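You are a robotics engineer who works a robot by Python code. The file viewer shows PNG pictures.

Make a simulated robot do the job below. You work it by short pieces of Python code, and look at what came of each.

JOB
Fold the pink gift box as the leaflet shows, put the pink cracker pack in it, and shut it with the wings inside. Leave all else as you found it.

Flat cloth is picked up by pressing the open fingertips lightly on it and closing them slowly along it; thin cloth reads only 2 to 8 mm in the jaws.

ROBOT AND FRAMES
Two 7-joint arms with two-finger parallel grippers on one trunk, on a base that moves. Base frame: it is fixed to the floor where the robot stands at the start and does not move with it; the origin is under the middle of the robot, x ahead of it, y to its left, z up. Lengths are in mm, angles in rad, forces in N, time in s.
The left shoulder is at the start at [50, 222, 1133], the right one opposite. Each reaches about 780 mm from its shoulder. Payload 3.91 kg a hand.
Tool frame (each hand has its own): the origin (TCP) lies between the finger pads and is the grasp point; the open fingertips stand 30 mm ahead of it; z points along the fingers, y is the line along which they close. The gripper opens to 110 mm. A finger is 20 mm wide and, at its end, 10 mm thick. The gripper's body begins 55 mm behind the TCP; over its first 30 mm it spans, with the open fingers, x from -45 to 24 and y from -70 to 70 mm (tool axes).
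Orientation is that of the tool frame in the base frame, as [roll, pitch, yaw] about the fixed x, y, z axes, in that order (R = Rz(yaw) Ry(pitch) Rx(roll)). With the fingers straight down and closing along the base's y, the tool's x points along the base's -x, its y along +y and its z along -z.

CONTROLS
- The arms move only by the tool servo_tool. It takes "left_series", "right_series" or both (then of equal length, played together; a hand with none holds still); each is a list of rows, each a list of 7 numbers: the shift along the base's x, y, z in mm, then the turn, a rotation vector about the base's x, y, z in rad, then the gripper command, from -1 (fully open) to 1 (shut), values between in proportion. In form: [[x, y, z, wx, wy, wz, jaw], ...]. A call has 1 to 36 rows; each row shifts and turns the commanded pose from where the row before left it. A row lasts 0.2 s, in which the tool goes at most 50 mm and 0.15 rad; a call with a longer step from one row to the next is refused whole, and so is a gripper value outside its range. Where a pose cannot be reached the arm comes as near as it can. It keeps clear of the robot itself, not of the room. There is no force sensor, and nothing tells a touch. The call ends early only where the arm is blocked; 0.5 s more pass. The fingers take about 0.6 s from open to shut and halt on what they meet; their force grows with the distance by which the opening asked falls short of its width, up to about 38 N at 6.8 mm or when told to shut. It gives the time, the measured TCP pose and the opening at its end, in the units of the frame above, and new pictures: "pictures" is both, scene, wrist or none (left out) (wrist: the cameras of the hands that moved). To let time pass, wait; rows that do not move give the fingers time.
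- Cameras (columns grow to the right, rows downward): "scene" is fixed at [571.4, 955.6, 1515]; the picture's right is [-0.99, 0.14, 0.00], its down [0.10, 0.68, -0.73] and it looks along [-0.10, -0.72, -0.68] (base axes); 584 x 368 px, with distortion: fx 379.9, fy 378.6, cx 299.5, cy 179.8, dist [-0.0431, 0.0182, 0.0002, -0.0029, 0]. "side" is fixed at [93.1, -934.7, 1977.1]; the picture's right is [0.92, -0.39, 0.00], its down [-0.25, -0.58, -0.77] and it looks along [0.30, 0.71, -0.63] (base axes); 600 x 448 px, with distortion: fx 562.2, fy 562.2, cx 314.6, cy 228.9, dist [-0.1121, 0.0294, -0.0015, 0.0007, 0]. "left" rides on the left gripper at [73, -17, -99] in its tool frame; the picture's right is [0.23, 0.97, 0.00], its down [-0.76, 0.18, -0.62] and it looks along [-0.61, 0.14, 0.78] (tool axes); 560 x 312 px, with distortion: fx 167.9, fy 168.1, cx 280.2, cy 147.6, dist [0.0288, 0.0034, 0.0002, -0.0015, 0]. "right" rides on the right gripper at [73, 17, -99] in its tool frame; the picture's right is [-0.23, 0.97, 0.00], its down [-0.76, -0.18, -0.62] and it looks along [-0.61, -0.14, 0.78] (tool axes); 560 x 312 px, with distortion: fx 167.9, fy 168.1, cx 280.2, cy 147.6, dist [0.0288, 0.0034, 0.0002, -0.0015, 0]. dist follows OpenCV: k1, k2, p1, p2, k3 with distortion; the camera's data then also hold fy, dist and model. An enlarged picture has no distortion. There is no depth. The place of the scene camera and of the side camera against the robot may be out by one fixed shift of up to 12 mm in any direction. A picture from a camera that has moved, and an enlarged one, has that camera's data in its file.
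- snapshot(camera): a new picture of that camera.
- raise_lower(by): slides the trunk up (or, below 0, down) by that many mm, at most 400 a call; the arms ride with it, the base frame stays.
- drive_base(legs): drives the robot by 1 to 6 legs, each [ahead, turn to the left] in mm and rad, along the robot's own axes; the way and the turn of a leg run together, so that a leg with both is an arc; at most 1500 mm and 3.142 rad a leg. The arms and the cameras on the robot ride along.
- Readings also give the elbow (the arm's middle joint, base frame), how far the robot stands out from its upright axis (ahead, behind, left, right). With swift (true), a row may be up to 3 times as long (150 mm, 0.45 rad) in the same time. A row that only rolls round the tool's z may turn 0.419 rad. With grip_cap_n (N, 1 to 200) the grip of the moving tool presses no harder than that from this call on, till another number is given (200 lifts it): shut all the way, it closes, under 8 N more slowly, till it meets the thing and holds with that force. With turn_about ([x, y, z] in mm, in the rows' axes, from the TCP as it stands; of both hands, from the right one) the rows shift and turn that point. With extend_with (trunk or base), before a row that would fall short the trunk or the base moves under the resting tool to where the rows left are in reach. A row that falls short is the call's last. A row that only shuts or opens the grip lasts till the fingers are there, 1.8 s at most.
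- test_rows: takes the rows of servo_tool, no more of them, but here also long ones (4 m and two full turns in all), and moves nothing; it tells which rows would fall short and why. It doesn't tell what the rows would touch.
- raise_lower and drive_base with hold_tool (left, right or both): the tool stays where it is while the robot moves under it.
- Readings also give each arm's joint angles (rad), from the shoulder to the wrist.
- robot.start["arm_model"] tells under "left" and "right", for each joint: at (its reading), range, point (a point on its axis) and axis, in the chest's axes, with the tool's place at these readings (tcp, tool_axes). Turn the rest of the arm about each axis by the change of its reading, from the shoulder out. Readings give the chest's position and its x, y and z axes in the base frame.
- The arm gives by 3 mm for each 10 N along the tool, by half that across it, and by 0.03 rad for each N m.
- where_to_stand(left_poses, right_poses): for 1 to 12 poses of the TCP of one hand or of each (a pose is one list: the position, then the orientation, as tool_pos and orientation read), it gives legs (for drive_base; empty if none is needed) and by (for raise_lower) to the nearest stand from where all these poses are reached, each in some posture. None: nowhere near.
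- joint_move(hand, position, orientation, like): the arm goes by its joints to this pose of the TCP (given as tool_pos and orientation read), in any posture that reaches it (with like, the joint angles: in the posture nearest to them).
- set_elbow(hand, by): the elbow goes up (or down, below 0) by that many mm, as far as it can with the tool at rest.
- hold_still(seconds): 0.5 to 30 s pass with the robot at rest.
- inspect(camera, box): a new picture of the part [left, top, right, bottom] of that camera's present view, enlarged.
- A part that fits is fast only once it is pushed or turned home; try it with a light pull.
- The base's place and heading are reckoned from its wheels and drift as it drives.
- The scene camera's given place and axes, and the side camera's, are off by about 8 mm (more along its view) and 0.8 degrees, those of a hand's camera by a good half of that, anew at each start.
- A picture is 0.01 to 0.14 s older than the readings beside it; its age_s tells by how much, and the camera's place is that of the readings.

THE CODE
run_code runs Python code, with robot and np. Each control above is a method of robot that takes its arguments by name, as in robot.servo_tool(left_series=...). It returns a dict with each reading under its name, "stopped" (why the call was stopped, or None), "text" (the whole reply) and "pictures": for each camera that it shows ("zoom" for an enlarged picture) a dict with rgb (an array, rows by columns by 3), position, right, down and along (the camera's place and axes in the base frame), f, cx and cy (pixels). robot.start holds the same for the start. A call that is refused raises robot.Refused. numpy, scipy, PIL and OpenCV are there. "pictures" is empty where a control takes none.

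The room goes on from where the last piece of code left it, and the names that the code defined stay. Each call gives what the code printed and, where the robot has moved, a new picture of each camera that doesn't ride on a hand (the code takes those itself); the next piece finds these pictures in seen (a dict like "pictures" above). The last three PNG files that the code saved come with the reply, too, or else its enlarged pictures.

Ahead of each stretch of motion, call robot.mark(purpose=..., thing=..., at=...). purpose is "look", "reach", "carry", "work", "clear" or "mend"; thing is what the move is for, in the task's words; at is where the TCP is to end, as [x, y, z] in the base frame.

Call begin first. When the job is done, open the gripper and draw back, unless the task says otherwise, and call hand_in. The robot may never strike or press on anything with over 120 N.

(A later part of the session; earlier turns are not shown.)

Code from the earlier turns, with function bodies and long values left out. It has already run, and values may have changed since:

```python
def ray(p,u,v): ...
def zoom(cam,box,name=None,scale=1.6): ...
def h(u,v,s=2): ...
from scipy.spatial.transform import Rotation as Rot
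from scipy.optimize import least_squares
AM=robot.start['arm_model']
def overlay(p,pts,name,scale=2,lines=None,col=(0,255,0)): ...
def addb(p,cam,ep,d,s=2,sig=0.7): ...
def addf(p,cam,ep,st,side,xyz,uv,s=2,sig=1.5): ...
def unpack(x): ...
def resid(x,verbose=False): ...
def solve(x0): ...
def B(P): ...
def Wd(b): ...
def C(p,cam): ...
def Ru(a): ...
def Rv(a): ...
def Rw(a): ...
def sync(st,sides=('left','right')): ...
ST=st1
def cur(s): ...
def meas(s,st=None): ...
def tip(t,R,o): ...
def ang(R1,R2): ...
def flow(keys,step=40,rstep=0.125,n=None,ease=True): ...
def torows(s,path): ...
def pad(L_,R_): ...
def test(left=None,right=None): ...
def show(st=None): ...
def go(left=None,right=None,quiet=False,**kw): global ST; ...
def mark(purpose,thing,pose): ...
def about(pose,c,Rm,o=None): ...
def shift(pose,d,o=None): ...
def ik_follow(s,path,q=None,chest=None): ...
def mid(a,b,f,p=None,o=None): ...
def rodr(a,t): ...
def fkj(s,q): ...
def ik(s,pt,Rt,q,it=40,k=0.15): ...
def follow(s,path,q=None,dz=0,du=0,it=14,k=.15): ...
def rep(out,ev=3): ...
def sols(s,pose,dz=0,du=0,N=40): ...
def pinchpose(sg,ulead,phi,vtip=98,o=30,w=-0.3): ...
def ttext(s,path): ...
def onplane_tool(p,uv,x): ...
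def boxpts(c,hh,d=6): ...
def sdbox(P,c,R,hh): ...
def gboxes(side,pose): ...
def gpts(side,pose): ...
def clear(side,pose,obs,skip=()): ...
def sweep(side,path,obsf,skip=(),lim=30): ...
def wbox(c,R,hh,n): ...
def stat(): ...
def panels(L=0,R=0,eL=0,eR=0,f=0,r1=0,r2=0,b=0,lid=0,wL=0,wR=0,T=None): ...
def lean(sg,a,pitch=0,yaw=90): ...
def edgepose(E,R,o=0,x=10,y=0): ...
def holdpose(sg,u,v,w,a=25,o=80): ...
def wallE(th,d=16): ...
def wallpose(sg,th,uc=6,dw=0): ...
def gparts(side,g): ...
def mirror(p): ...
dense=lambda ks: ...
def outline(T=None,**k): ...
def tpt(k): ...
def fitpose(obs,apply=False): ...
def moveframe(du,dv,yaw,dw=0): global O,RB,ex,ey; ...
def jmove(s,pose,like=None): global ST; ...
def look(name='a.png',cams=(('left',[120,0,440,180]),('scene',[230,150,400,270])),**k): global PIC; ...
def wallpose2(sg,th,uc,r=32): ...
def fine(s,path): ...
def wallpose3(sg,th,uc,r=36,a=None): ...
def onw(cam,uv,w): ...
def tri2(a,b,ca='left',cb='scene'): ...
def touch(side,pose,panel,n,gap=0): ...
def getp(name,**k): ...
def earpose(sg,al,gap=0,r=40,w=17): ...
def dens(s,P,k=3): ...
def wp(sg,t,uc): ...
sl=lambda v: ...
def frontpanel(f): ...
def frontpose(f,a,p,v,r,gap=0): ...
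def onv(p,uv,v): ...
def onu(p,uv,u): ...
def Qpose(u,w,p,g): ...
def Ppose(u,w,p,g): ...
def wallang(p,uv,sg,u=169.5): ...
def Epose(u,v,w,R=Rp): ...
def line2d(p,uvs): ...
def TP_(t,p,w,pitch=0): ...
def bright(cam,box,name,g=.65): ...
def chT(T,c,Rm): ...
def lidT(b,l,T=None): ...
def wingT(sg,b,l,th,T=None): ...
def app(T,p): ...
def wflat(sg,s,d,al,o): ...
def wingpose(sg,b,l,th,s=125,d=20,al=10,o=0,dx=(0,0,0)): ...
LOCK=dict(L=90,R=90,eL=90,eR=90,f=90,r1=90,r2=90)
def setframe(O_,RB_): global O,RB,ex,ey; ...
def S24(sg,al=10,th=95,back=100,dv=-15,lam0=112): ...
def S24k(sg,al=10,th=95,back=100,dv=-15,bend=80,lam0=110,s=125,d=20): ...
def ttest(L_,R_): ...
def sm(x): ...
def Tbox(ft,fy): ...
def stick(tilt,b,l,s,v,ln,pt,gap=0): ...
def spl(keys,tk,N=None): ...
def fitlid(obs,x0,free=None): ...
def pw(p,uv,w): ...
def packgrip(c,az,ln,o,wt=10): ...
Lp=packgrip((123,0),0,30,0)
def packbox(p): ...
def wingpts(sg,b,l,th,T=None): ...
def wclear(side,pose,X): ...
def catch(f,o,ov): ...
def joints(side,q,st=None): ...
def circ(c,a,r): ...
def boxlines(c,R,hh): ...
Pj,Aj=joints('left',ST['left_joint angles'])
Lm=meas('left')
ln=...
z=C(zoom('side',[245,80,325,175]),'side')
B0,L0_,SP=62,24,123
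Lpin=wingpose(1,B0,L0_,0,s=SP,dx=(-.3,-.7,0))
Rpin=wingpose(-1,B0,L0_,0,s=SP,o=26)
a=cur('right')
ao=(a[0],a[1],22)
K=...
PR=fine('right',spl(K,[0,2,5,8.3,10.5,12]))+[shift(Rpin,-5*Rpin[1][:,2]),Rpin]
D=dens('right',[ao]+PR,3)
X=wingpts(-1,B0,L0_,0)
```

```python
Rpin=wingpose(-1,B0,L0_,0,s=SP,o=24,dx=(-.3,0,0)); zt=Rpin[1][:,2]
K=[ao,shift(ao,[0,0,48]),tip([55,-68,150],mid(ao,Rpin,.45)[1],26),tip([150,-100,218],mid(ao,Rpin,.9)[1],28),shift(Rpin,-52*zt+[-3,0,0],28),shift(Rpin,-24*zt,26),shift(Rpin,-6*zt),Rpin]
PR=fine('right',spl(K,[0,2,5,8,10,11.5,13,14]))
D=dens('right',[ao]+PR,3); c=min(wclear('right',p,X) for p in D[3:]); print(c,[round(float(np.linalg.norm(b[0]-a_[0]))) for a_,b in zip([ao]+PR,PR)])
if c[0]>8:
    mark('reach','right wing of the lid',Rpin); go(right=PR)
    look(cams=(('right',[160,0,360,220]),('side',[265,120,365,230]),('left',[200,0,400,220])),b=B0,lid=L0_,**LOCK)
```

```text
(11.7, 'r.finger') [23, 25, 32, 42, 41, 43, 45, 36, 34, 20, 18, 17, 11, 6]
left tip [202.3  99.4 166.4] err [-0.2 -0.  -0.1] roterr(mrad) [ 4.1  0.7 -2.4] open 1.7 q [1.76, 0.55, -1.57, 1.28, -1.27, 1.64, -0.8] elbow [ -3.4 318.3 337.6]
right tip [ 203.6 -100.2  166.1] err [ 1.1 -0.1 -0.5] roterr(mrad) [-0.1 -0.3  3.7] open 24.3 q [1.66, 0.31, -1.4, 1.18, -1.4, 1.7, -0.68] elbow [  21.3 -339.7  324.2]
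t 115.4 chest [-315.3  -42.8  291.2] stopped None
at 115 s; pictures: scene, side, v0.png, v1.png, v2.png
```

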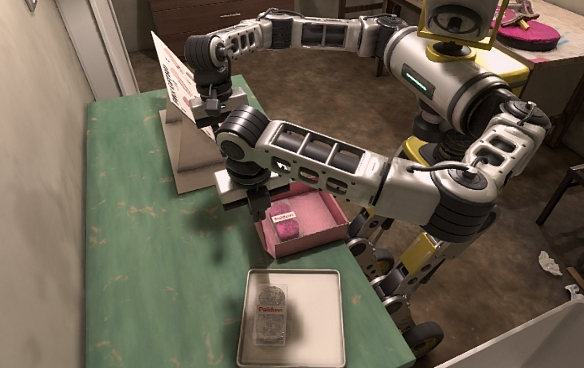

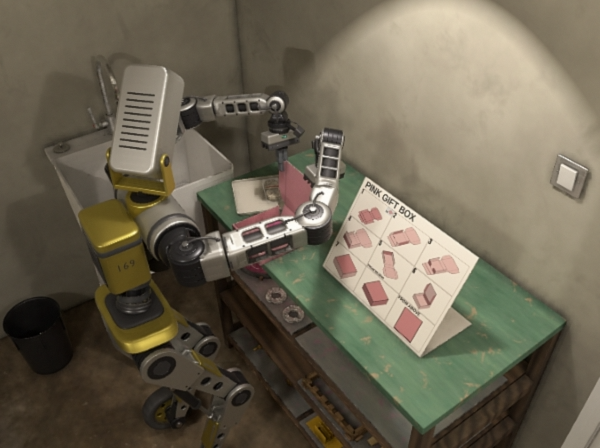

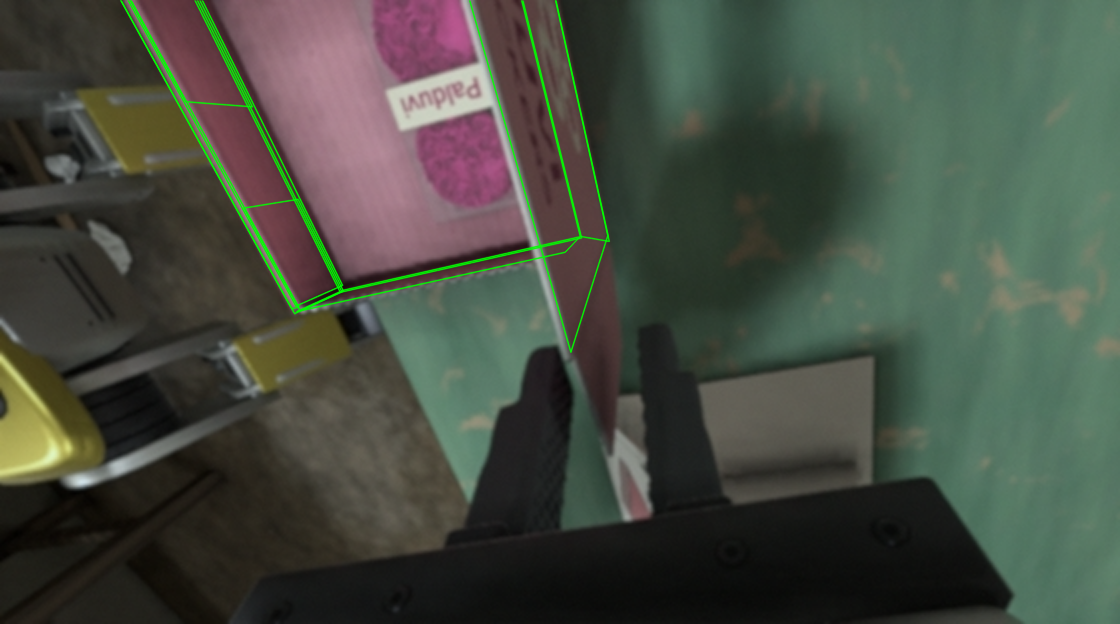

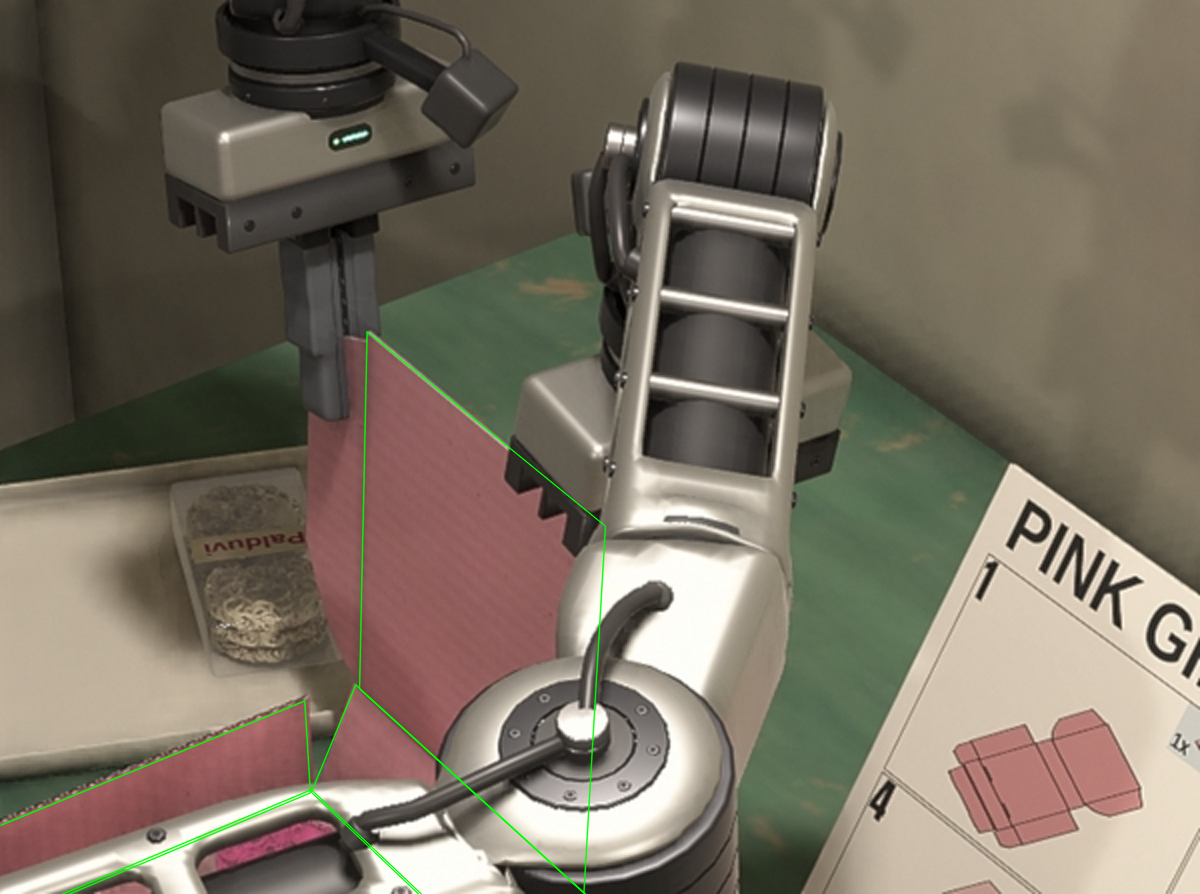

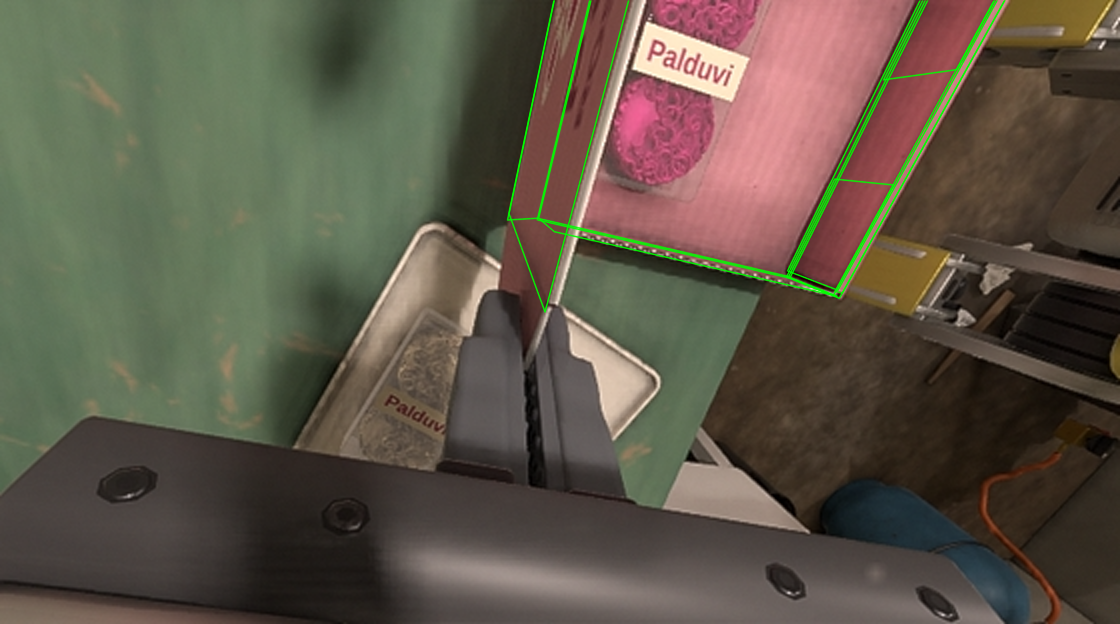

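```python
Rp0=shift(cur('right'),[0,0,0],0)
go(right=[Rp0],grip_cap_n=20)
PIC={}
PIC['left']=bright('left',[255,105,315,165],'a.png',.8); PIC['right']=bright('right',[235,100,300,165],'b.png',.6)
PIC['scene']=bright('scene',[230,150,370,275],'c.png',.8)
```

```text
left tip [202.3  99.3 166.5] err [-0.2 -0.  -0.1] roterr(mrad) [ 2.1  0.7 -0.4] open 1.7 q [1.76, 0.55, -1.57, 1.28, -1.27, 1.64, -0.8] elbow [ -3.4 318.3 337.6]
right tip [ 203.6 -100.1  165.9] err [ 1.1 -0.1 -0.7] roterr(mrad) [-0.1 -0.3  3.7] open 1.0 q [1.66, 0.31, -1.4, 1.18, -1.4, 1.7, -0.68] elbow [  20.5 -340.5  321.5]
t 116.4 chest [-315.4  -42.9  291.2] stopped None
at 116 s; pictures: scene, side, a.png, b.png, c.png
```

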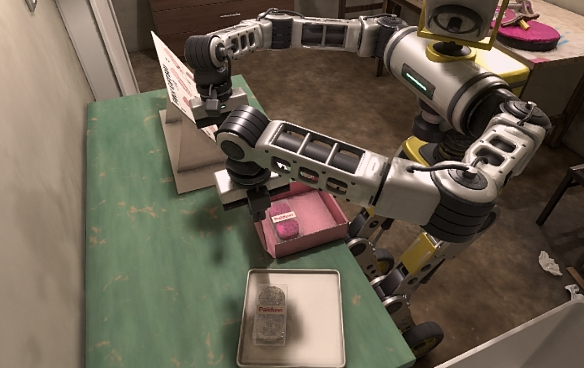

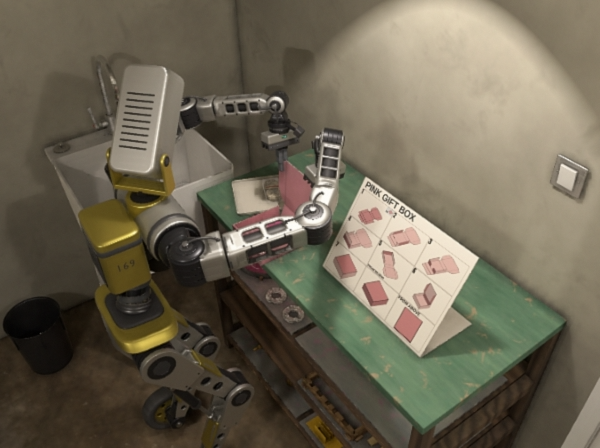

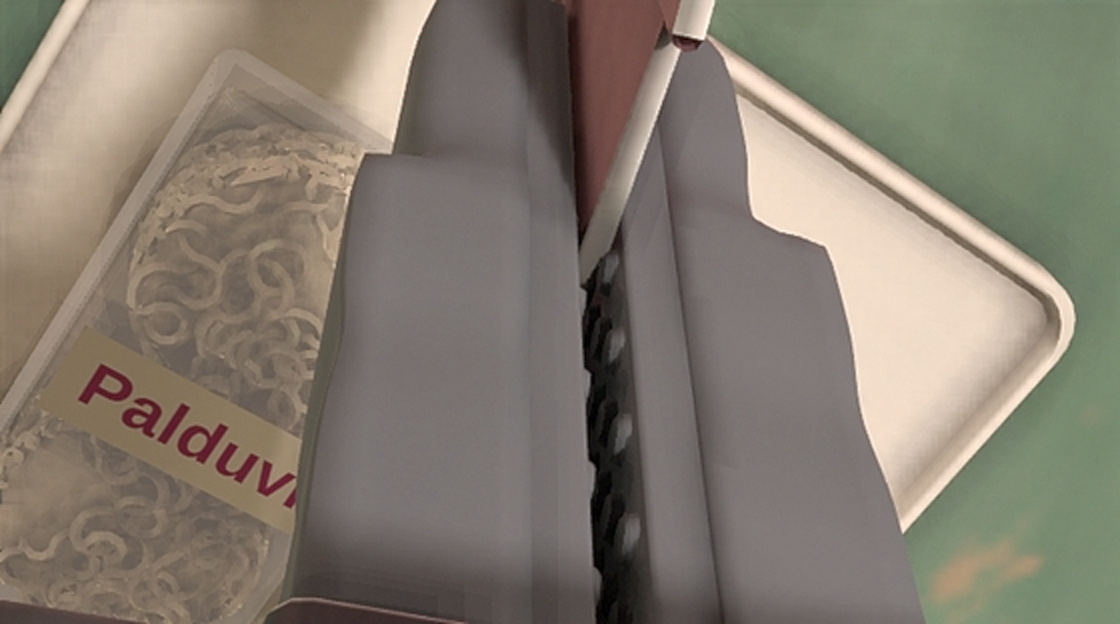

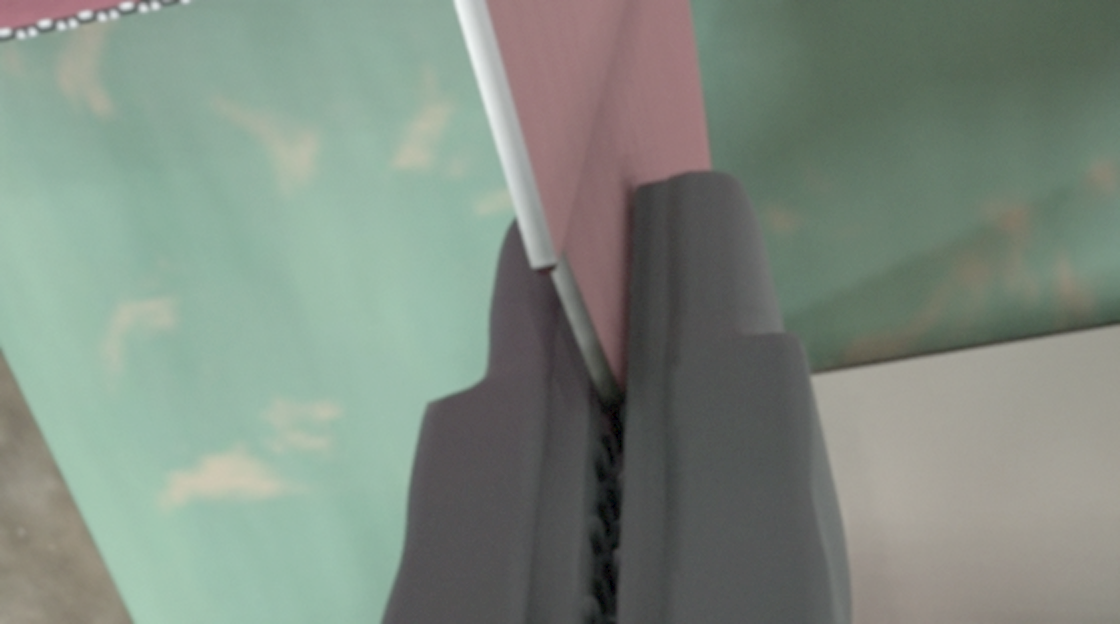

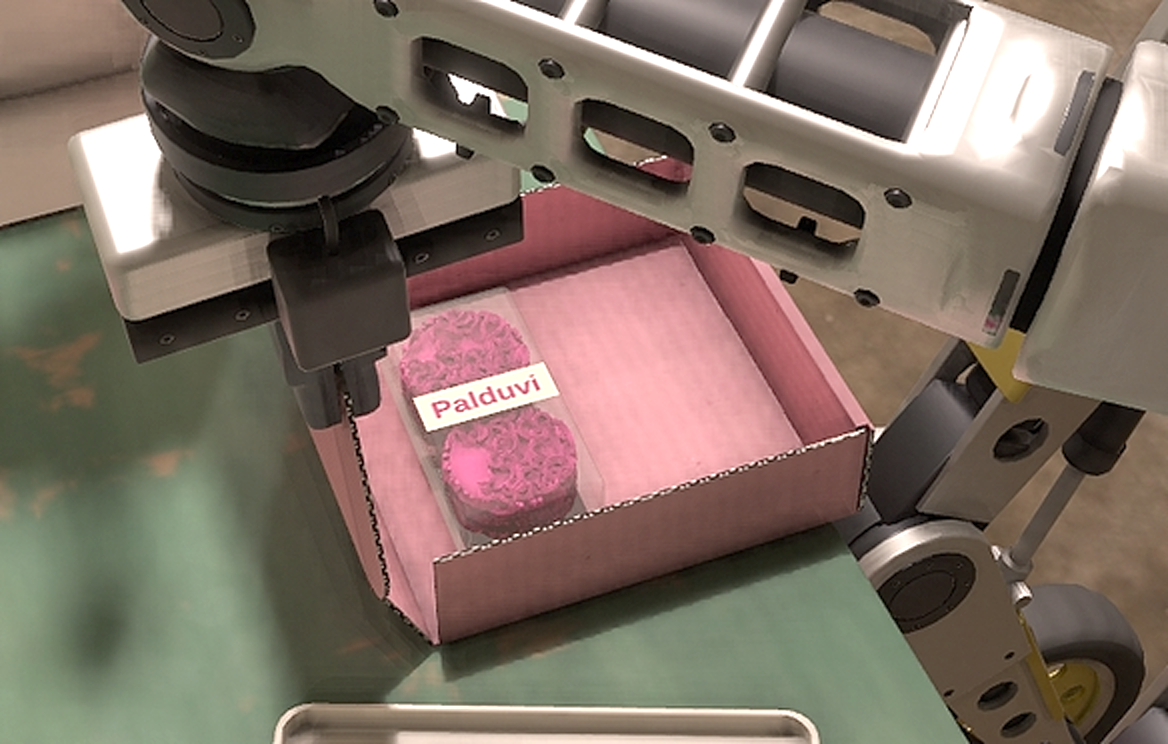

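```python
for w in (209,211): print(w,onw('left',(689,38),w).round(1),onw('right',(542,265),w).round(1))
Lb,Rb=cur('left'),cur('right')
def inv_app(T,p): return (T[1].T@(p[0]-T[0]),T[1].T@p[1],p[2])
DV=-0.8
Tnow=(np.array([0,DV,0]),np.eye(3))
GL=inv_app(wingT(1,B0,L0_,0,Tnow),Lb); GR=inv_app(wingT(-1,B0,L0_,0,Tnow),Rb)
print((GL[0]+30*GL[1][:,2]).round(1),(GR[0]+30*GR[1][:,2]).round(1))
def both(b,l,th,du=0,dv=0,dw=0):
    T=(np.array([du,DV+dv,dw]),np.eye(3)); return app(wingT(1,b,l,th,T),GL),app(wingT(-1,b,l,th,T),GR)
def plan(th=96,bend=(83,70),back=90,dv=-12):
    S=[]
    for f in np.linspace(0,1,15)[1:]:
        g=.25*sm(f)+.75*f; S.append((B0+6*g,L0_+10*g,th*g,back*.25*g,dv*.25*g,.5*g))
    for f in np.linspace(0,1,12)[1:]:
        g=.5*sm(f)+.5*f; S.append((B0+6+(bend[0]-B0-6)*g,L0_+10+(bend[1]-L0_-10)*g,th,back*(.25+.75*g),dv*(.25+.75*g),.5))
    return S
for kw in (dict(),dict(bend=(84,73)),dict(back=50),dict(back=120,bend=(84,73))):
    S=plan(**kw); PL=[both(*s)[0] for s in S]; PR=[both(*s)[1] for s in S]
    print(kw,clear('left',PL[-1],gboxes('right',PR[-1])),ttest(PL,PR)[:260])
S=plan(); PL=[both(*s)[0] for s in S]; PR=[both(*s)[1] for s in S]
rep(follow('left',PL,k=0),3); rep(follow('right',PR,k=0),3)
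```

```text
209 [203.6  78.4 209. ] [205.4 -81.9 209. ]
211 [204.1  77.9 211. ] [206.  -81.2 211. ]
[344.  100.1  -0.5] [344.  -99.2  -0.5]
{} {'r': (18.0, 'l.body', 'r.body')} every row is in reach
{'bend': (84, 73)} {'r': (18.0, 'l.body', 'r.body')} left hand would fall short: row 25 (row 25: joint 3, 5 at its end (1 is at the shoulder); short by 9.0 mm and 0.052 rad; another posture of the arm reaches the last pose; with extend_with the robot looks for a place from which the rows are in reach)
{'back': 50} {'r': (18.0, 'l.body', 'r.body')} every row is in reach
{'back': 120, 'bend': (84, 73)} {'r': (18.0, 'l.body', 'r.body')} left hand would fall short: row 24, 25 (row 24: joint 3, 5 at its end (1 is at the shoulder); short by 3.0 mm and 0.017 rad; another posture of the arm reaches the last pose; with extend_with the robot looks for a place from which the rows are in reach)
0 [1.77, 0.58, -1.58, 1.35, -1.28, 1.61, -0.68] err 0.0 elbow [ -8.6 323.9 342.4] margin 0.4
3 [1.81, 0.65, -1.61, 1.54, -1.35, 1.51, -0.23] err 0.0 elbow [-21.3 342.2 348.9] margin 0.5
6 [1.85, 0.69, -1.65, 1.71, -1.45, 1.43, 0.29] err 0.0 elbow [-30.  351.5 357.1] margin 0.57
9 [1.89, 0.68, -1.69, 1.83, -1.56, 1.41, 0.82] err 0.0 elbow [-31.  349.6 365.1] margin 0.6
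12 [1.91, 0.64, -1.72, 1.89, -1.65, 1.43, 1.27] err 0.0 elbow [-26.4 340.5 371. ] margin 0.58
15 [1.91, 0.66, -1.75, 2.03, -1.82, 1.4, 1.52] err 0.0 elbow [-28.9 344.1 370.9] margin 0.48
18 [1.87, 0.67, -1.86, 2.27, -2.24, 1.42, 1.83] err 0.0 elbow [-26.8 346.7 358.2] margin 0.24
21 [1.73, 0.59, -2.05, 2.37, -2.78, 1.59, 2.1] err 0.0 elbow [ -7.8 328.1 323.2] margin 0.08
24 [1.95, 0.15, -2.55, 2.31, -2.84, 1.67, 2.71] err 5.5 elbow [ 16.9 212.  385.3] margin 0.02
0 [1.67, 0.34, -1.41, 1.24, -1.41, 1.67, -0.54] err 0.0 elbow [  18.7 -347.4  322. ] margin 0.34
3 [1.69, 0.41, -1.43, 1.43, -1.48, 1.59, -0.09] err 0.0 elbow [  12.1 -366.1  326.4] margin 0.42
6 [1.71, 0.44, -1.47, 1.6, -1.57, 1.54, 0.43] err 0.0 elbow [   8.1 -374.4  332.9] margin 0.46
9 [1.74, 0.42, -1.5, 1.7, -1.67, 1.54, 0.93] err 0.0 elbow [   8.6 -370.5  338.8] margin 0.46
12 [1.75, 0.38, -1.53, 1.74, -1.75, 1.57, 1.36] err 0.0 elbow [  11.9 -359.7  342.1] margin 0.43
15 [1.75, 0.4, -1.57, 1.88, -1.89, 1.56, 1.59] err 0.0 elbow [  10.6 -363.7  341.7] margin 0.45
18 [1.73, 0.41, -1.7, 2.12, -2.25, 1.58, 1.85] err 0.0 elbow [  10.8 -367.4  332.4] margin 0.39
21 [1.65, 0.35, -1.93, 2.23, -2.71, 1.7, 2.1] err 0.0 elbow [  18.9 -350.9  306.4] margin 0.15
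24 [1.76, 0.14, -2.28, 2.19, -2.84, 1.76, 2.46] err 2.3 elbow [  27.5 -293.4  333.6] margin 0.02
at 116 s; pictures: scene, side
```

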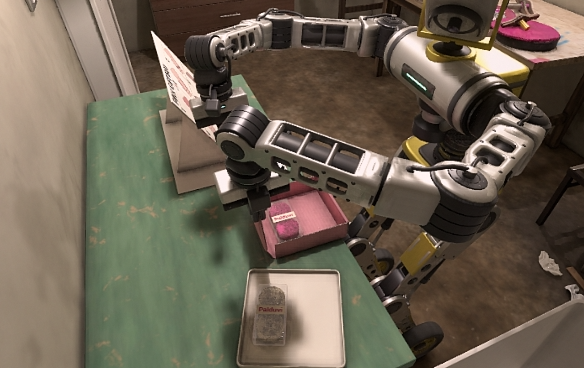

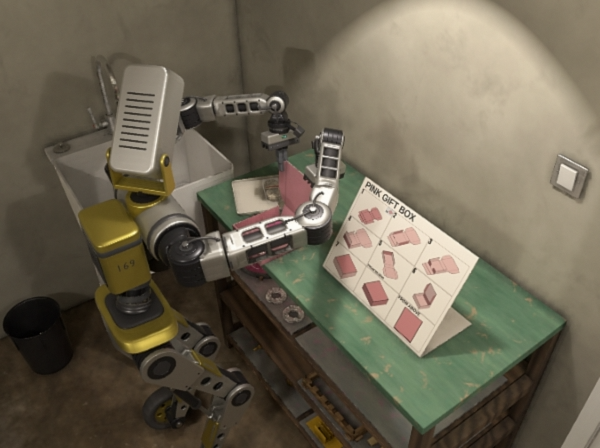

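```python
DV=-1.5; Tnow=(np.array([0,DV,0]),np.eye(3))
GL=inv_app(wingT(1,B0,L0_,0,Tnow),Lb); GR=inv_app(wingT(-1,B0,L0_,0,Tnow),Rb)
def family(s,pose,q0,dz=0):
    Rc=np.array(ST['chest axes']).T; pc_=np.array(ST['chest position'])+[0,0,dz]; pt=Rc.T@(Wd(pose[0])-pc_); Rt=Rc.T@RB@pose[1]; out=[]
    for q3 in np.arange(-2.5,-0.2,.3):
        q=np.array(q0,float); q[2]=q3
        def f(y):
            qq=np.r_[y[:2],q3,y[2:]]; p,R,P,J=fkj(s,qq); return np.r_[pt-p,200*Rot.from_matrix(Rt@R.T).as_rotvec()]
        r=least_squares(f,np.r_[q[:2],q[3:]]); qq=np.r_[r.x[:2],q3,r.x[2:]]; q0=qq
        out.append((np.round(qq,2).tolist(),round(r.cost,1),np.round(B(Rc@fkj(s,qq)[2][3]+pc_)).tolist()))
    return out
for back,dz in((90,0),(40,0),(90,-100),(90,80)):
    print('back',back,'dz',dz)
    for o in family('left',both(84,72,96,back,-12)[0],[1.95,.15,-2.5,2.3,-2.84,1.67,2.7],dz): print('  ',o)
```

```text
back 90 dz 0
   ([1.81, 0.23, -2.5, 2.29, -3.0, 1.78, 2.61], np.float64(0.0), [24.0, 233.0, 346.0])
   ([1.52, 0.5, -2.2, 2.29, -3.25, 1.79, 2.2], np.float64(0.0), [4.0, 307.0, 266.0])
   ([1.22, 0.63, -1.9, 2.29, -3.43, 1.73, 1.91], np.float64(0.0), [-30.0, 339.0, 199.0])
   ([0.93, 0.68, -1.6, 2.29, -3.56, 1.64, 1.68], np.float64(0.0), [-68.0, 349.0, 143.0])
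   ([0.63, 0.65, -1.3, 2.29, -3.67, 1.53, 1.46], np.float64(0.0), [-113.0, 342.0, 93.0])
   ([0.33, 0.54, -1.0, 2.29, -3.76, 1.38, 1.23], np.float64(0.0), [-167.0, 316.0, 45.0])
   ([0.04, 0.3, -0.7, 2.29, -3.82, 1.16, 0.92], np.float64(0.0), [-238.0, 253.0, 4.0])
   ([-0.26, -0.19, -0.4, 2.29, -3.75, 0.8, 0.36], np.float64(0.0), [-320.0, 117.0, 5.0])
back 40 dz 0
   ([1.75, 0.16, -2.5, 2.42, -2.98, 1.99, 2.66], np.float64(0.0), [30.0, 213.0, 329.0])
   ([1.42, 0.48, -2.2, 2.42, -3.34, 1.98, 2.16], np.float64(0.0), [3.0, 300.0, 238.0])
   ([1.1, 0.62, -1.9, 2.42, -3.57, 1.88, 1.84], np.float64(0.0), [-41.0, 336.0, 170.0])
   ([0.78, 0.67, -1.6, 2.42, -3.71, 1.76, 1.6], np.float64(0.0), [-91.0, 347.0, 116.0])
   ([0.47, 0.64, -1.3, 2.42, -3.83, 1.6, 1.39], np.float64(0.0), [-146.0, 340.0, 70.0])
   ([0.15, 0.52, -1.0, 2.42, -3.91, 1.4, 1.16], np.float64(0.0), [-214.0, 311.0, 29.0])
   ([-0.18, 0.24, -0.7, 2.42, -3.96, 1.1, 0.85], np.float64(0.0), [-303.0, 239.0, 1.0])
   ([-0.57, -0.4, -0.4, 2.42, -3.66, 0.59, 0.04], np.float64(0.0), [-396.0, 56.0, 53.0])
back 90 dz -100
   ([2.32, 0.13, -2.5, 2.45, -2.66, 1.54, 2.74], np.float64(0.0), [-36.0, 206.0, 381.0])
   ([1.97, 0.47, -2.2, 2.45, -2.85, 1.73, 2.29], np.float64(0.0), [-8.0, 298.0, 286.0])
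   ([1.64, 0.62, -1.9, 2.45, -3.02, 1.8, 1.97], np.float64(0.0), [-10.0, 334.0, 203.0])
   ([1.32, 0.66, -1.6, 2.45, -3.17, 1.81, 1.69], np.float64(0.0), [-25.0, 345.0, 129.0])
   ([1.0, 0.63, -1.3, 2.45, -3.31, 1.78, 1.42], np.float64(0.0), [-49.0, 338.0, 59.0])
   ([0.67, 0.51, -1.0, 2.45, -3.46, 1.71, 1.12], np.float64(0.0), [-88.0, 308.0, -12.0])
   ([0.33, 0.22, -0.7, 2.45, -3.63, 1.53, 0.71], np.float64(0.0), [-155.0, 232.0, -81.0])
   ([-0.11, -0.52, -0.4, 2.45, -3.7, 1.07, -0.08], np.float64(0.0), [-276.0, 24.0, -63.0])
back 90 dz 80
   ([1.51, 0.26, -2.5, 2.09, -3.22, 1.8, 2.55], np.float64(0.0), [25.0, 242.0, 338.0])
   ([1.26, 0.49, -2.2, 2.09, -3.47, 1.73, 2.21], np.float64(0.0), [-10.0, 304.0, 277.0])
   ([0.99, 0.61, -1.9, 2.09, -3.64, 1.62, 1.97], np.float64(0.0), [-54.0, 333.0, 226.0])
   ([0.72, 0.65, -1.6, 2.09, -3.77, 1.5, 1.77], np.float64(0.0), [-100.0, 343.0, 184.0])
   ([0.45, 0.62, -1.3, 2.09, -3.87, 1.35, 1.6], np.float64(0.0), [-150.0, 337.0, 145.0])
   ([0.18, 0.52, -1.0, 2.09, -3.95, 1.18, 1.4], np.float64(0.0), [-206.0, 313.0, 111.0])
   ([-0.08, 0.32, -0.7, 2.09, -4.01, 0.94, 1.16], np.float64(0.0), [-271.0, 259.0, 84.0])
   ([-0.3, -0.05, -0.4, 2.08, -3.94, 0.6, 0.73], np.float64(0.0), [-336.0, 156.0, 82.0])
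at 116 s; pictures: none, as the robot has not moved
```

```python
TH=96; BACK=110; DVV=-15
S1=[]
for f in np.linspace(0,1,16)[1:]:
    g=.25*sm(f)+.75*f; S1.append((B0+5*g,L0_+11*g,TH*g,BACK*.4*g,DVV*.6*g,.5*g))
PL=[both(*s)[0] for s in S1]; PR=[both(*s)[1] for s in S1]
print(max(ang(a[1],b[1]) for a,b in zip([cur('left')]+PL,PL)))
sweep('right',PR,stat(),lim=60); sweep('left',PL,lambda i:gboxes('right',PR[i]),lim=60)
t=ttest(PL,PR); print(t)
if 'every' in t:
    mark('work','wings of the lid, fold inward',PL[-1]); go(left=PL,right=PR)
    s=S1[-1]; Tn=(np.array([s[3],DV+s[4],0]),np.eye(3))
    look(cams=(('left',[140,0,420,220]),('scene',[190,130,370,290]),('right',[140,0,420,220])),T=Tn,b=s[0],lid=s[1],**LOCK)
```

```text
0.12733190559794574
right {'leaflet': (45.1, 'r.body', 'leaflet', 1)}
left {'r': (18.1, 'l.body', 'r.body', 14)}
every row is in reach
left tip [187.9  67.3 162.8] err [-0.5  0.2  0.6] roterr(mrad) [2.6 0.1 3.1] open 1.7 q [1.89, 0.58, -1.73, 1.8, -1.67, 1.42, 1.35] elbow [-14.3 323.7 372.1]
right tip [191.2 -89.6 161.4] err [ 0.6 -1.4 -1.3] roterr(mrad) [ 3.1  1.4 -1.4] open 1.5 q [1.75, 0.37, -1.55, 1.67, -1.76, 1.55, 1.4] elbow [  10.8 -356.4  345.3]
t 119.9 chest [-314.3  -41.9  292.3] stopped None
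at 120 s; pictures: scene, side, v0.png, v1.png, v2.png
```

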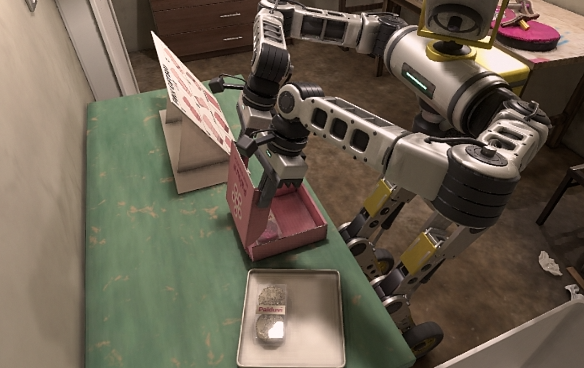

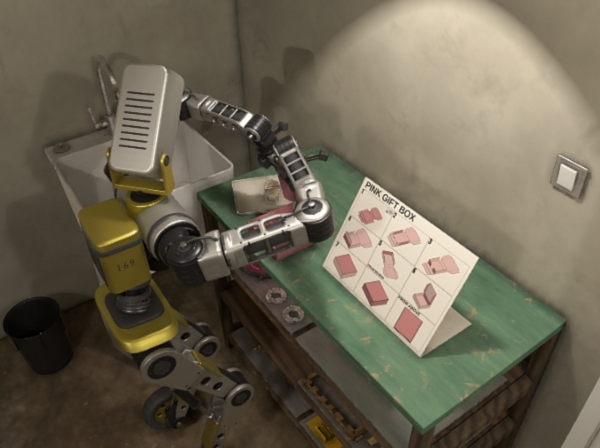

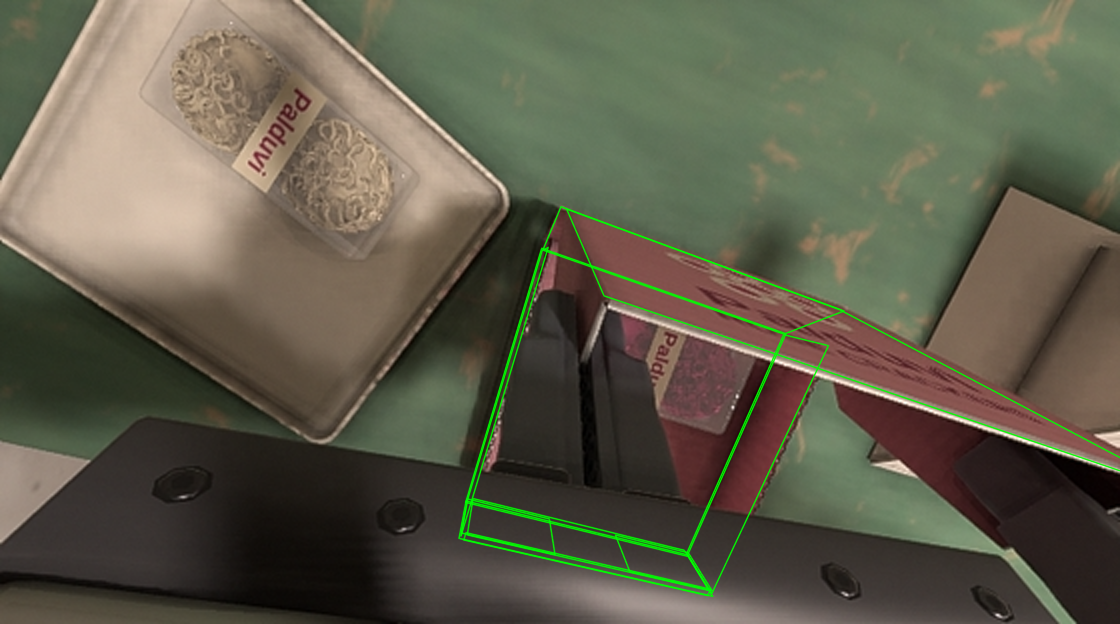

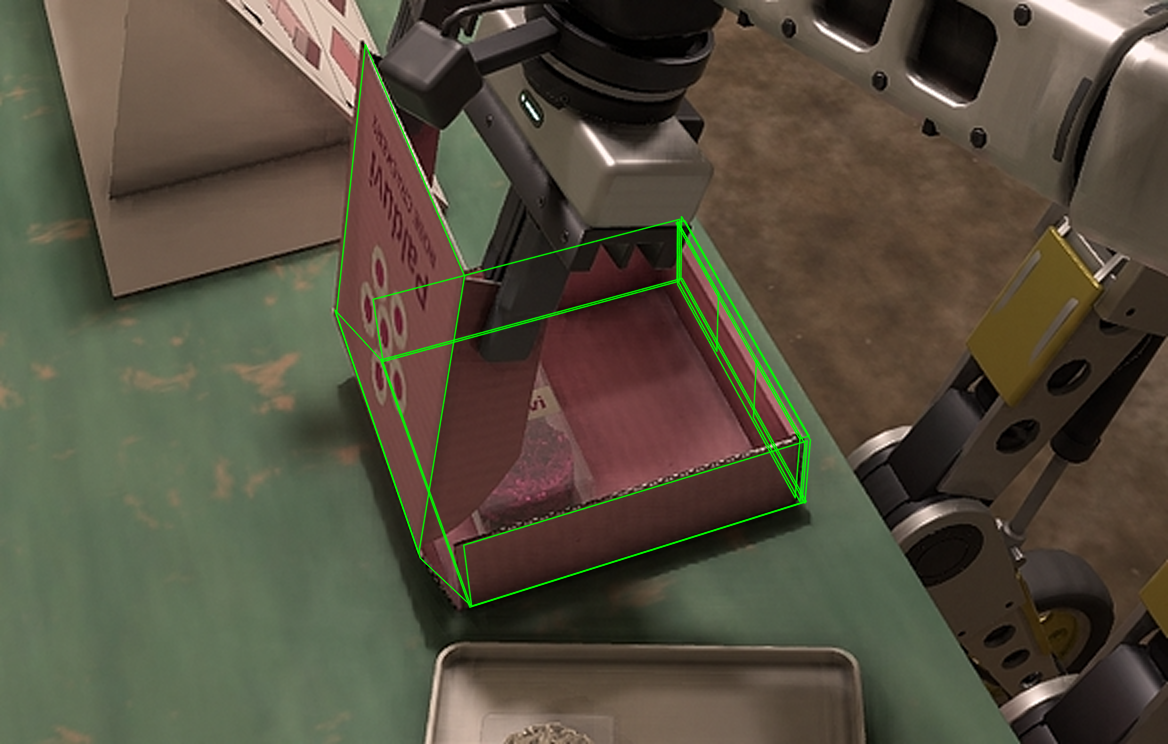

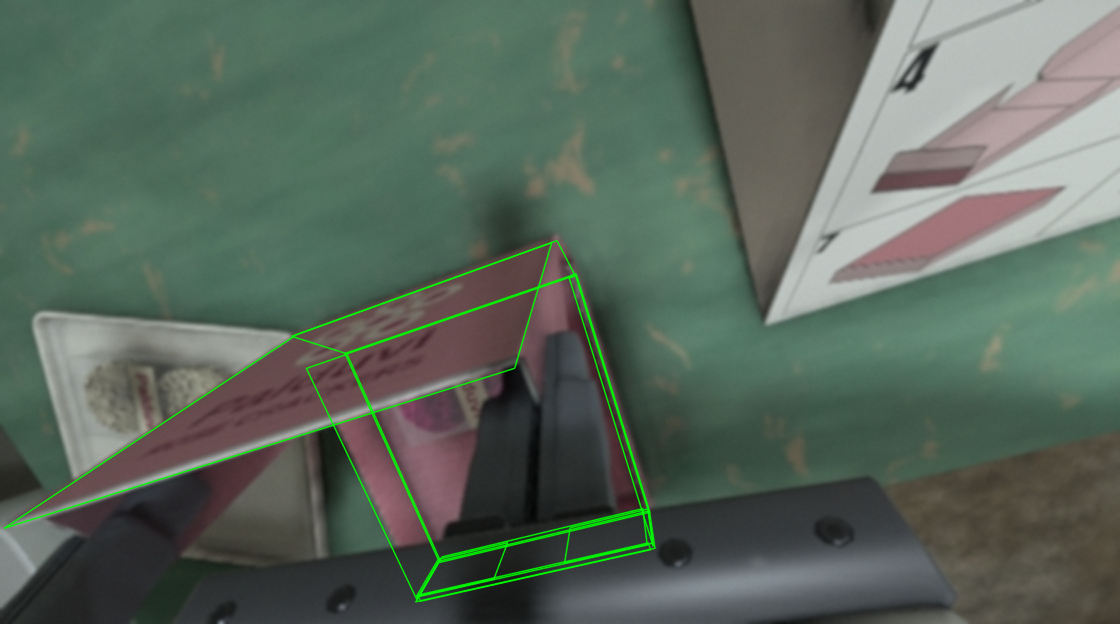

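```python
PIC={}
PIC['left']=bright('left',[330,105,450,195],'a.png',.6); PIC['right']=bright('right',[130,95,250,205],'b.png',.6); PIC['scene']=bright('scene',[240,185,310,265],'c.png',.6)
```

```text
at 120 s; pictures: a.png, b.png, c.png
```

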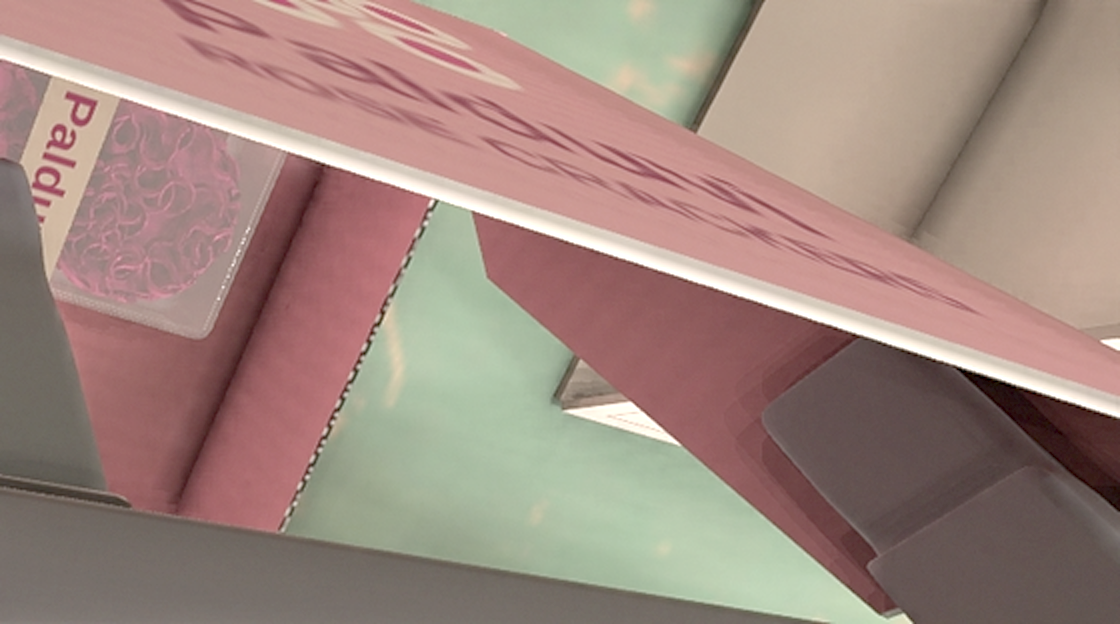

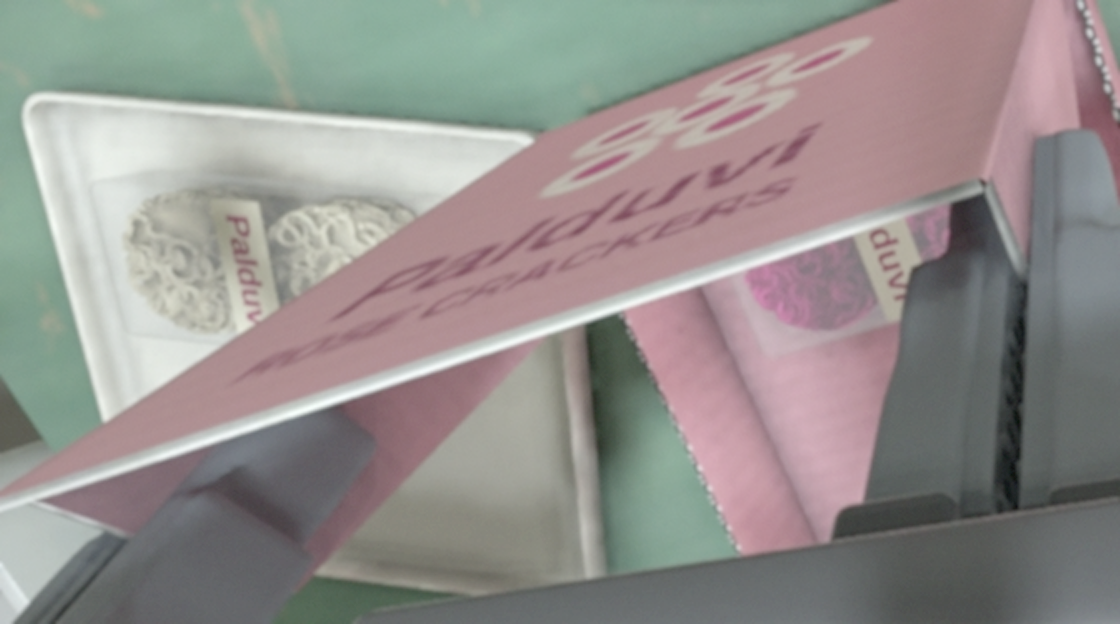

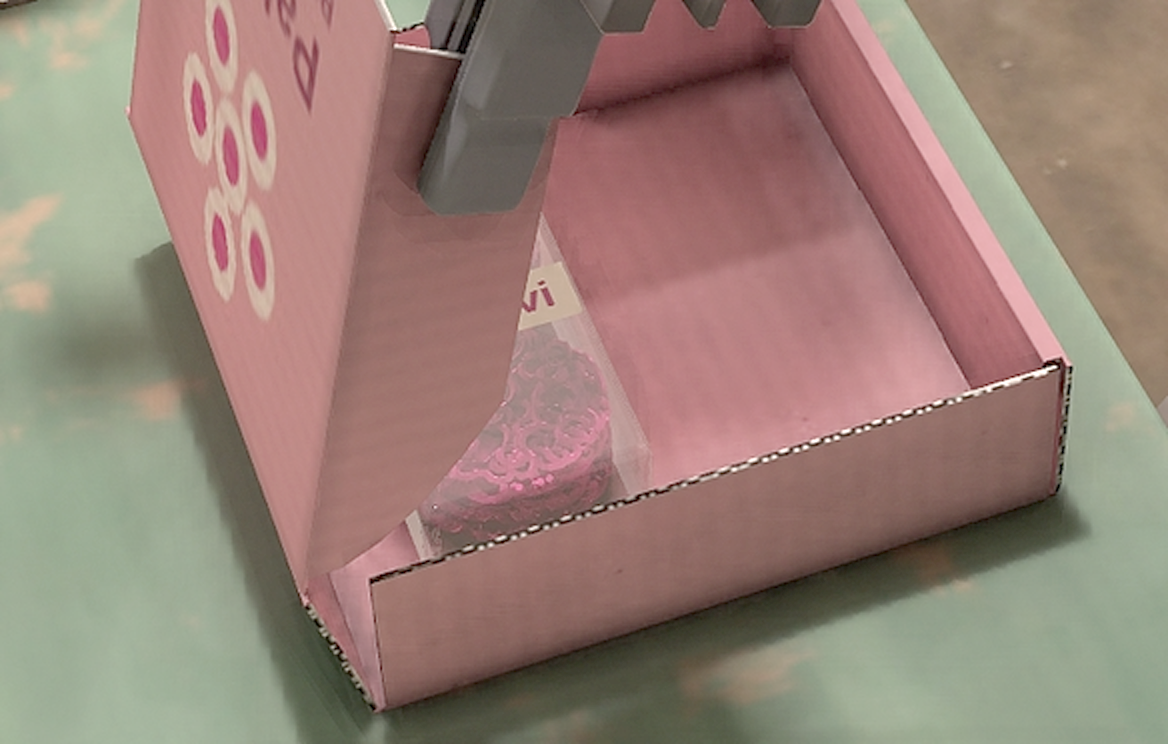

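```python
print('R wall top',[onw('left',uv,46.5).round(1).tolist() for uv in((434,203),(283,530))])
print('L wall top (R cam)',[onw('right',uv,46.5).round(1).tolist() for uv in((625,318),(740,550))])
print('L wall top (scene)',[onw('scene',uv,46.5).round(1).tolist() for uv in((372,580),(1058,364))],'bottom',[onw('scene',uv,-1.5).round(1).tolist() for uv in((385,708),(1056,494))])
s=S1[-1]; Tn=(np.array([s[3],DV+s[4],s[5]]),np.eye(3))
def wp(sg,s_,d,th,z=0): T=wingT(sg,s[0],s[1],th,Tn); return T[0]+T[1]@np.array([221+s_,sg*(80+d),z])
for nm,cam,uv,sg,s_,z in(('R48','left',(487,276),-1,48,0),('R145','left',(887,615),-1,145,0),('L48','scene',(503,404),1,48,-1.5),('L145','scene',(556,117),1,145,-1.5)):
    m=wp(sg,s_,40,96,z); print(nm,'model96',m.round(1),'seen',onw(cam,uv,m[2]).round(1))
# left wing edge from two views: line in right cam + point in scene
o,d=ray(PIC['scene'],*h(503,404)); o2,d2=ray(PIC['right'],*h(530,350)); _,d3=ray(PIC['right'],*h(312,574)); n_=np.cross(d2,d3)
print('L48 two views',B(o+d*((o2-o)@n_)/(d@n_)).round(1))
o,d=ray(PIC['scene'],*h(556,117)); print('L145 two views',B(o+d*((o2-o)@n_)/(d@n_)).round(1))
```

```text
R wall top [[194.7, -96.4, 46.5], [105.1, -97.4, 46.5]]
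L wall top (R cam) [[174.3, 69.9, 46.5], [87.9, 68.3, 46.5]]
L wall top (scene) [[216.9, 71.7, 46.5], [47.5, 69.4, 46.5]] bottom [[218.0, 72.2, -1.5], [46.1, 71.2, -1.5]]
R48 model96 [185.4 -85.6  84.9] seen [184.7 -87.3  84.9]
R145 model96 [165.2 -85.6 179.8] seen [164.2 -89.7 179.8]
L48 model96 [185.3  66.1  84.9] seen [181.8  64.8  84.9]
L145 model96 [165.1  66.1 179.8] seen [168.   74.4 179.8]
L48 two views [182.1  66.4  86.9]
L145 two views [165.3  64.5 169.3]
at 120 s; pictures: none, as the robot has not moved
```

```python
s0=S1[-1]; S2=[]
for f in np.linspace(0,1,13)[1:]:
    g=.6*sm(f)+.4*f; q=min(1,g/.85); q=1-(1-q)**1.5
    S2.append((s0[0]+(85-s0[0])*g,s0[1]+(66.5-s0[1])*g,TH,s0[3]+(BACK-s0[3])*q,s0[4]+(DVV-s0[4])*q,.5))
PL=[both(*s)[0] for s in S2]; PR=[both(*s)[1] for s in S2]
Tf=lambda s:(np.array([s[3],DV+s[4],0]),np.eye(3))
sweep('right',PR,lambda i:stat()+panels(T=Tf(S2[i]),b=S2[i][0],lid=S2[i][1],**LOCK)[:10],lim=50); sweep('left',PL,lambda i:stat()+panels(T=Tf(S2[i]),b=S2[i][0],lid=S2[i][1],**LOCK)[:10],lim=50)
print(max(ang(a[1],b[1]) for a,b in zip([cur('left')]+PL,PL)))
t=ttest(PL,PR); print(t); rep(follow('left',PL,k=0),1)
for i in (0,5,11):
    c=[]
    for c1,R,hh,nm in panels(T=Tf(S2[i]),b=S2[i][0],lid=S2[i][1],**LOCK)[:2]:
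        c.append(round(float(sdbox(c1+boxpts(np.zeros(3),hh,5)@R.T,*stat()[1][:3]).min()),1))
    print('tray',c)
```

```text
right {'wallR': (36.0, 'r.tip', 'wallR', 11), 'outer': (49.3, 'r.finger', 'outer', 11), 'rim': (47.6, 'r.finger', 'rim', 11), 'inner': (48.2, 'r.finger', 'inner', 11), 'lid': (6.3, 'r.tip', 'lid', 10)}
left {'wallL': (34.0, 'l.tip', 'wallL', 11), 'earL': (48.5, 'l.finger', 'earL', 11), 'outer': (47.1, 'l.finger', 'outer', 11), 'rim': (45.3, 'l.finger', 'rim', 11), 'inner': (45.9, 'l.finger', 'inner', 11), 'lid': (8.6, 'l.tip', 'lid', 10)}
0.09299332420782308
every row is in reach
0 [1.89, 0.59, -1.74, 1.84, -1.72, 1.4, 1.38] err 0.0 elbow [-16.2 327.4 371.5] margin 0.61
1 [1.89, 0.6, -1.75, 1.89, -1.79, 1.38, 1.44] err 0.0 elbow [-17.8 330.4 370.6] margin 0.62
2 [1.89, 0.61, -1.77, 1.96, -1.88, 1.36, 1.51] err 0.0 elbow [-19.1 333.4 368.9] margin 0.56
3 [1.88, 0.62, -1.8, 2.03, -2.0, 1.35, 1.6] err 0.0 elbow [-19.6 335.7 365.8] margin 0.49
4 [1.87, 0.62, -1.84, 2.09, -2.15, 1.35, 1.7] err 0.0 elbow [-18.8 336.7 360.9] margin 0.42
5 [1.84, 0.62, -1.88, 2.15, -2.31, 1.37, 1.8] err 0.0 elbow [-16.6 336.1 353.8] margin 0.36
6 [1.8, 0.61, -1.93, 2.2, -2.47, 1.4, 1.9] err 0.0 elbow [-12.9 333.7 344.4] margin 0.31
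7 [1.76, 0.59, -1.98, 2.24, -2.64, 1.45, 1.99] err 0.0 elbow [ -8.4 329.7 333.2] margin 0.23
8 [1.72, 0.57, -2.03, 2.26, -2.79, 1.51, 2.06] err 0.0 elbow [ -3.9 324.6 321.1] margin 0.07
9 [1.76, 0.5, -2.17, 2.27, -2.84, 1.55, 2.21] err 10.0 elbow [  3.7 307.1 332. ] margin 0.02
10 [1.87, 0.36, -2.36, 2.27, -2.84, 1.58, 2.42] err 13.7 elbow [ 12.5 270.8 361. ] margin 0.02
11 [1.93, 0.23, -2.49, 2.26, -2.84, 1.6, 2.6] err 8.8 elbow [ 16.4 234.3 381. ] margin 0.02
tray [27.4, 27.0]
tray [26.8, 26.0]
tray [28.4, 27.6]
at 120 s; pictures: scene, side
```

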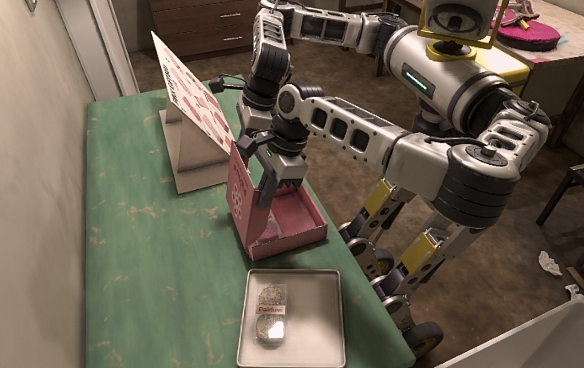

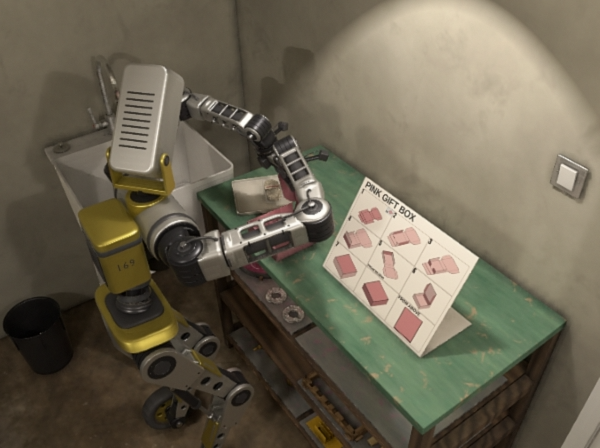

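```python
S2=[]
for f in np.linspace(0,1,10)[1:]:
    g=.6*sm(f)+.4*f
    S2.append((s0[0]+(81-s0[0])*g,s0[1]+(61-s0[1])*g,TH,s0[3]+(BACK-s0[3])*g,s0[4]+(DVV-s0[4])*g,.5))
PL=[both(*s)[0] for s in S2]; PR=[both(*s)[1] for s in S2]
t=ttest(PL,PR); print(t)
if 'every' in t:
    mark('work','lid of the gift box, shut it with the wings inside',PL[-1]); go(left=PL,right=PR)
    s=S2[-1]
    look(cams=(('left',[140,0,420,220]),('scene',[200,150,340,280]),('right',[140,0,420,220])),T=Tf(s),b=s[0],lid=s[1],**LOCK)
```

```text
every row is in reach
left tip [179.   61.8 107.7] err [ 0.2  0.8 -1.3] roterr(mrad) [ 0.8  0.3 -2.5] open 1.7 q [1.7, 0.58, -2.03, 2.25, -2.8, 1.51, 2.05] elbow [ -5.5 325.4 316.2]
right tip [180.5 -94.4 110.9] err [ 0.3 -0.1  0.1] roterr(mrad) [ 1.2  2.9 -0.4] open 1.5 q [1.62, 0.4, -1.91, 2.14, -2.75, 1.6, 2.02] elbow [  13.3 -364.8  303.6]
t 122.2 chest [-314.3  -41.9  292.8] stopped None
at 122 s; pictures: scene, side, v0.png, v1.png, v2.png
```

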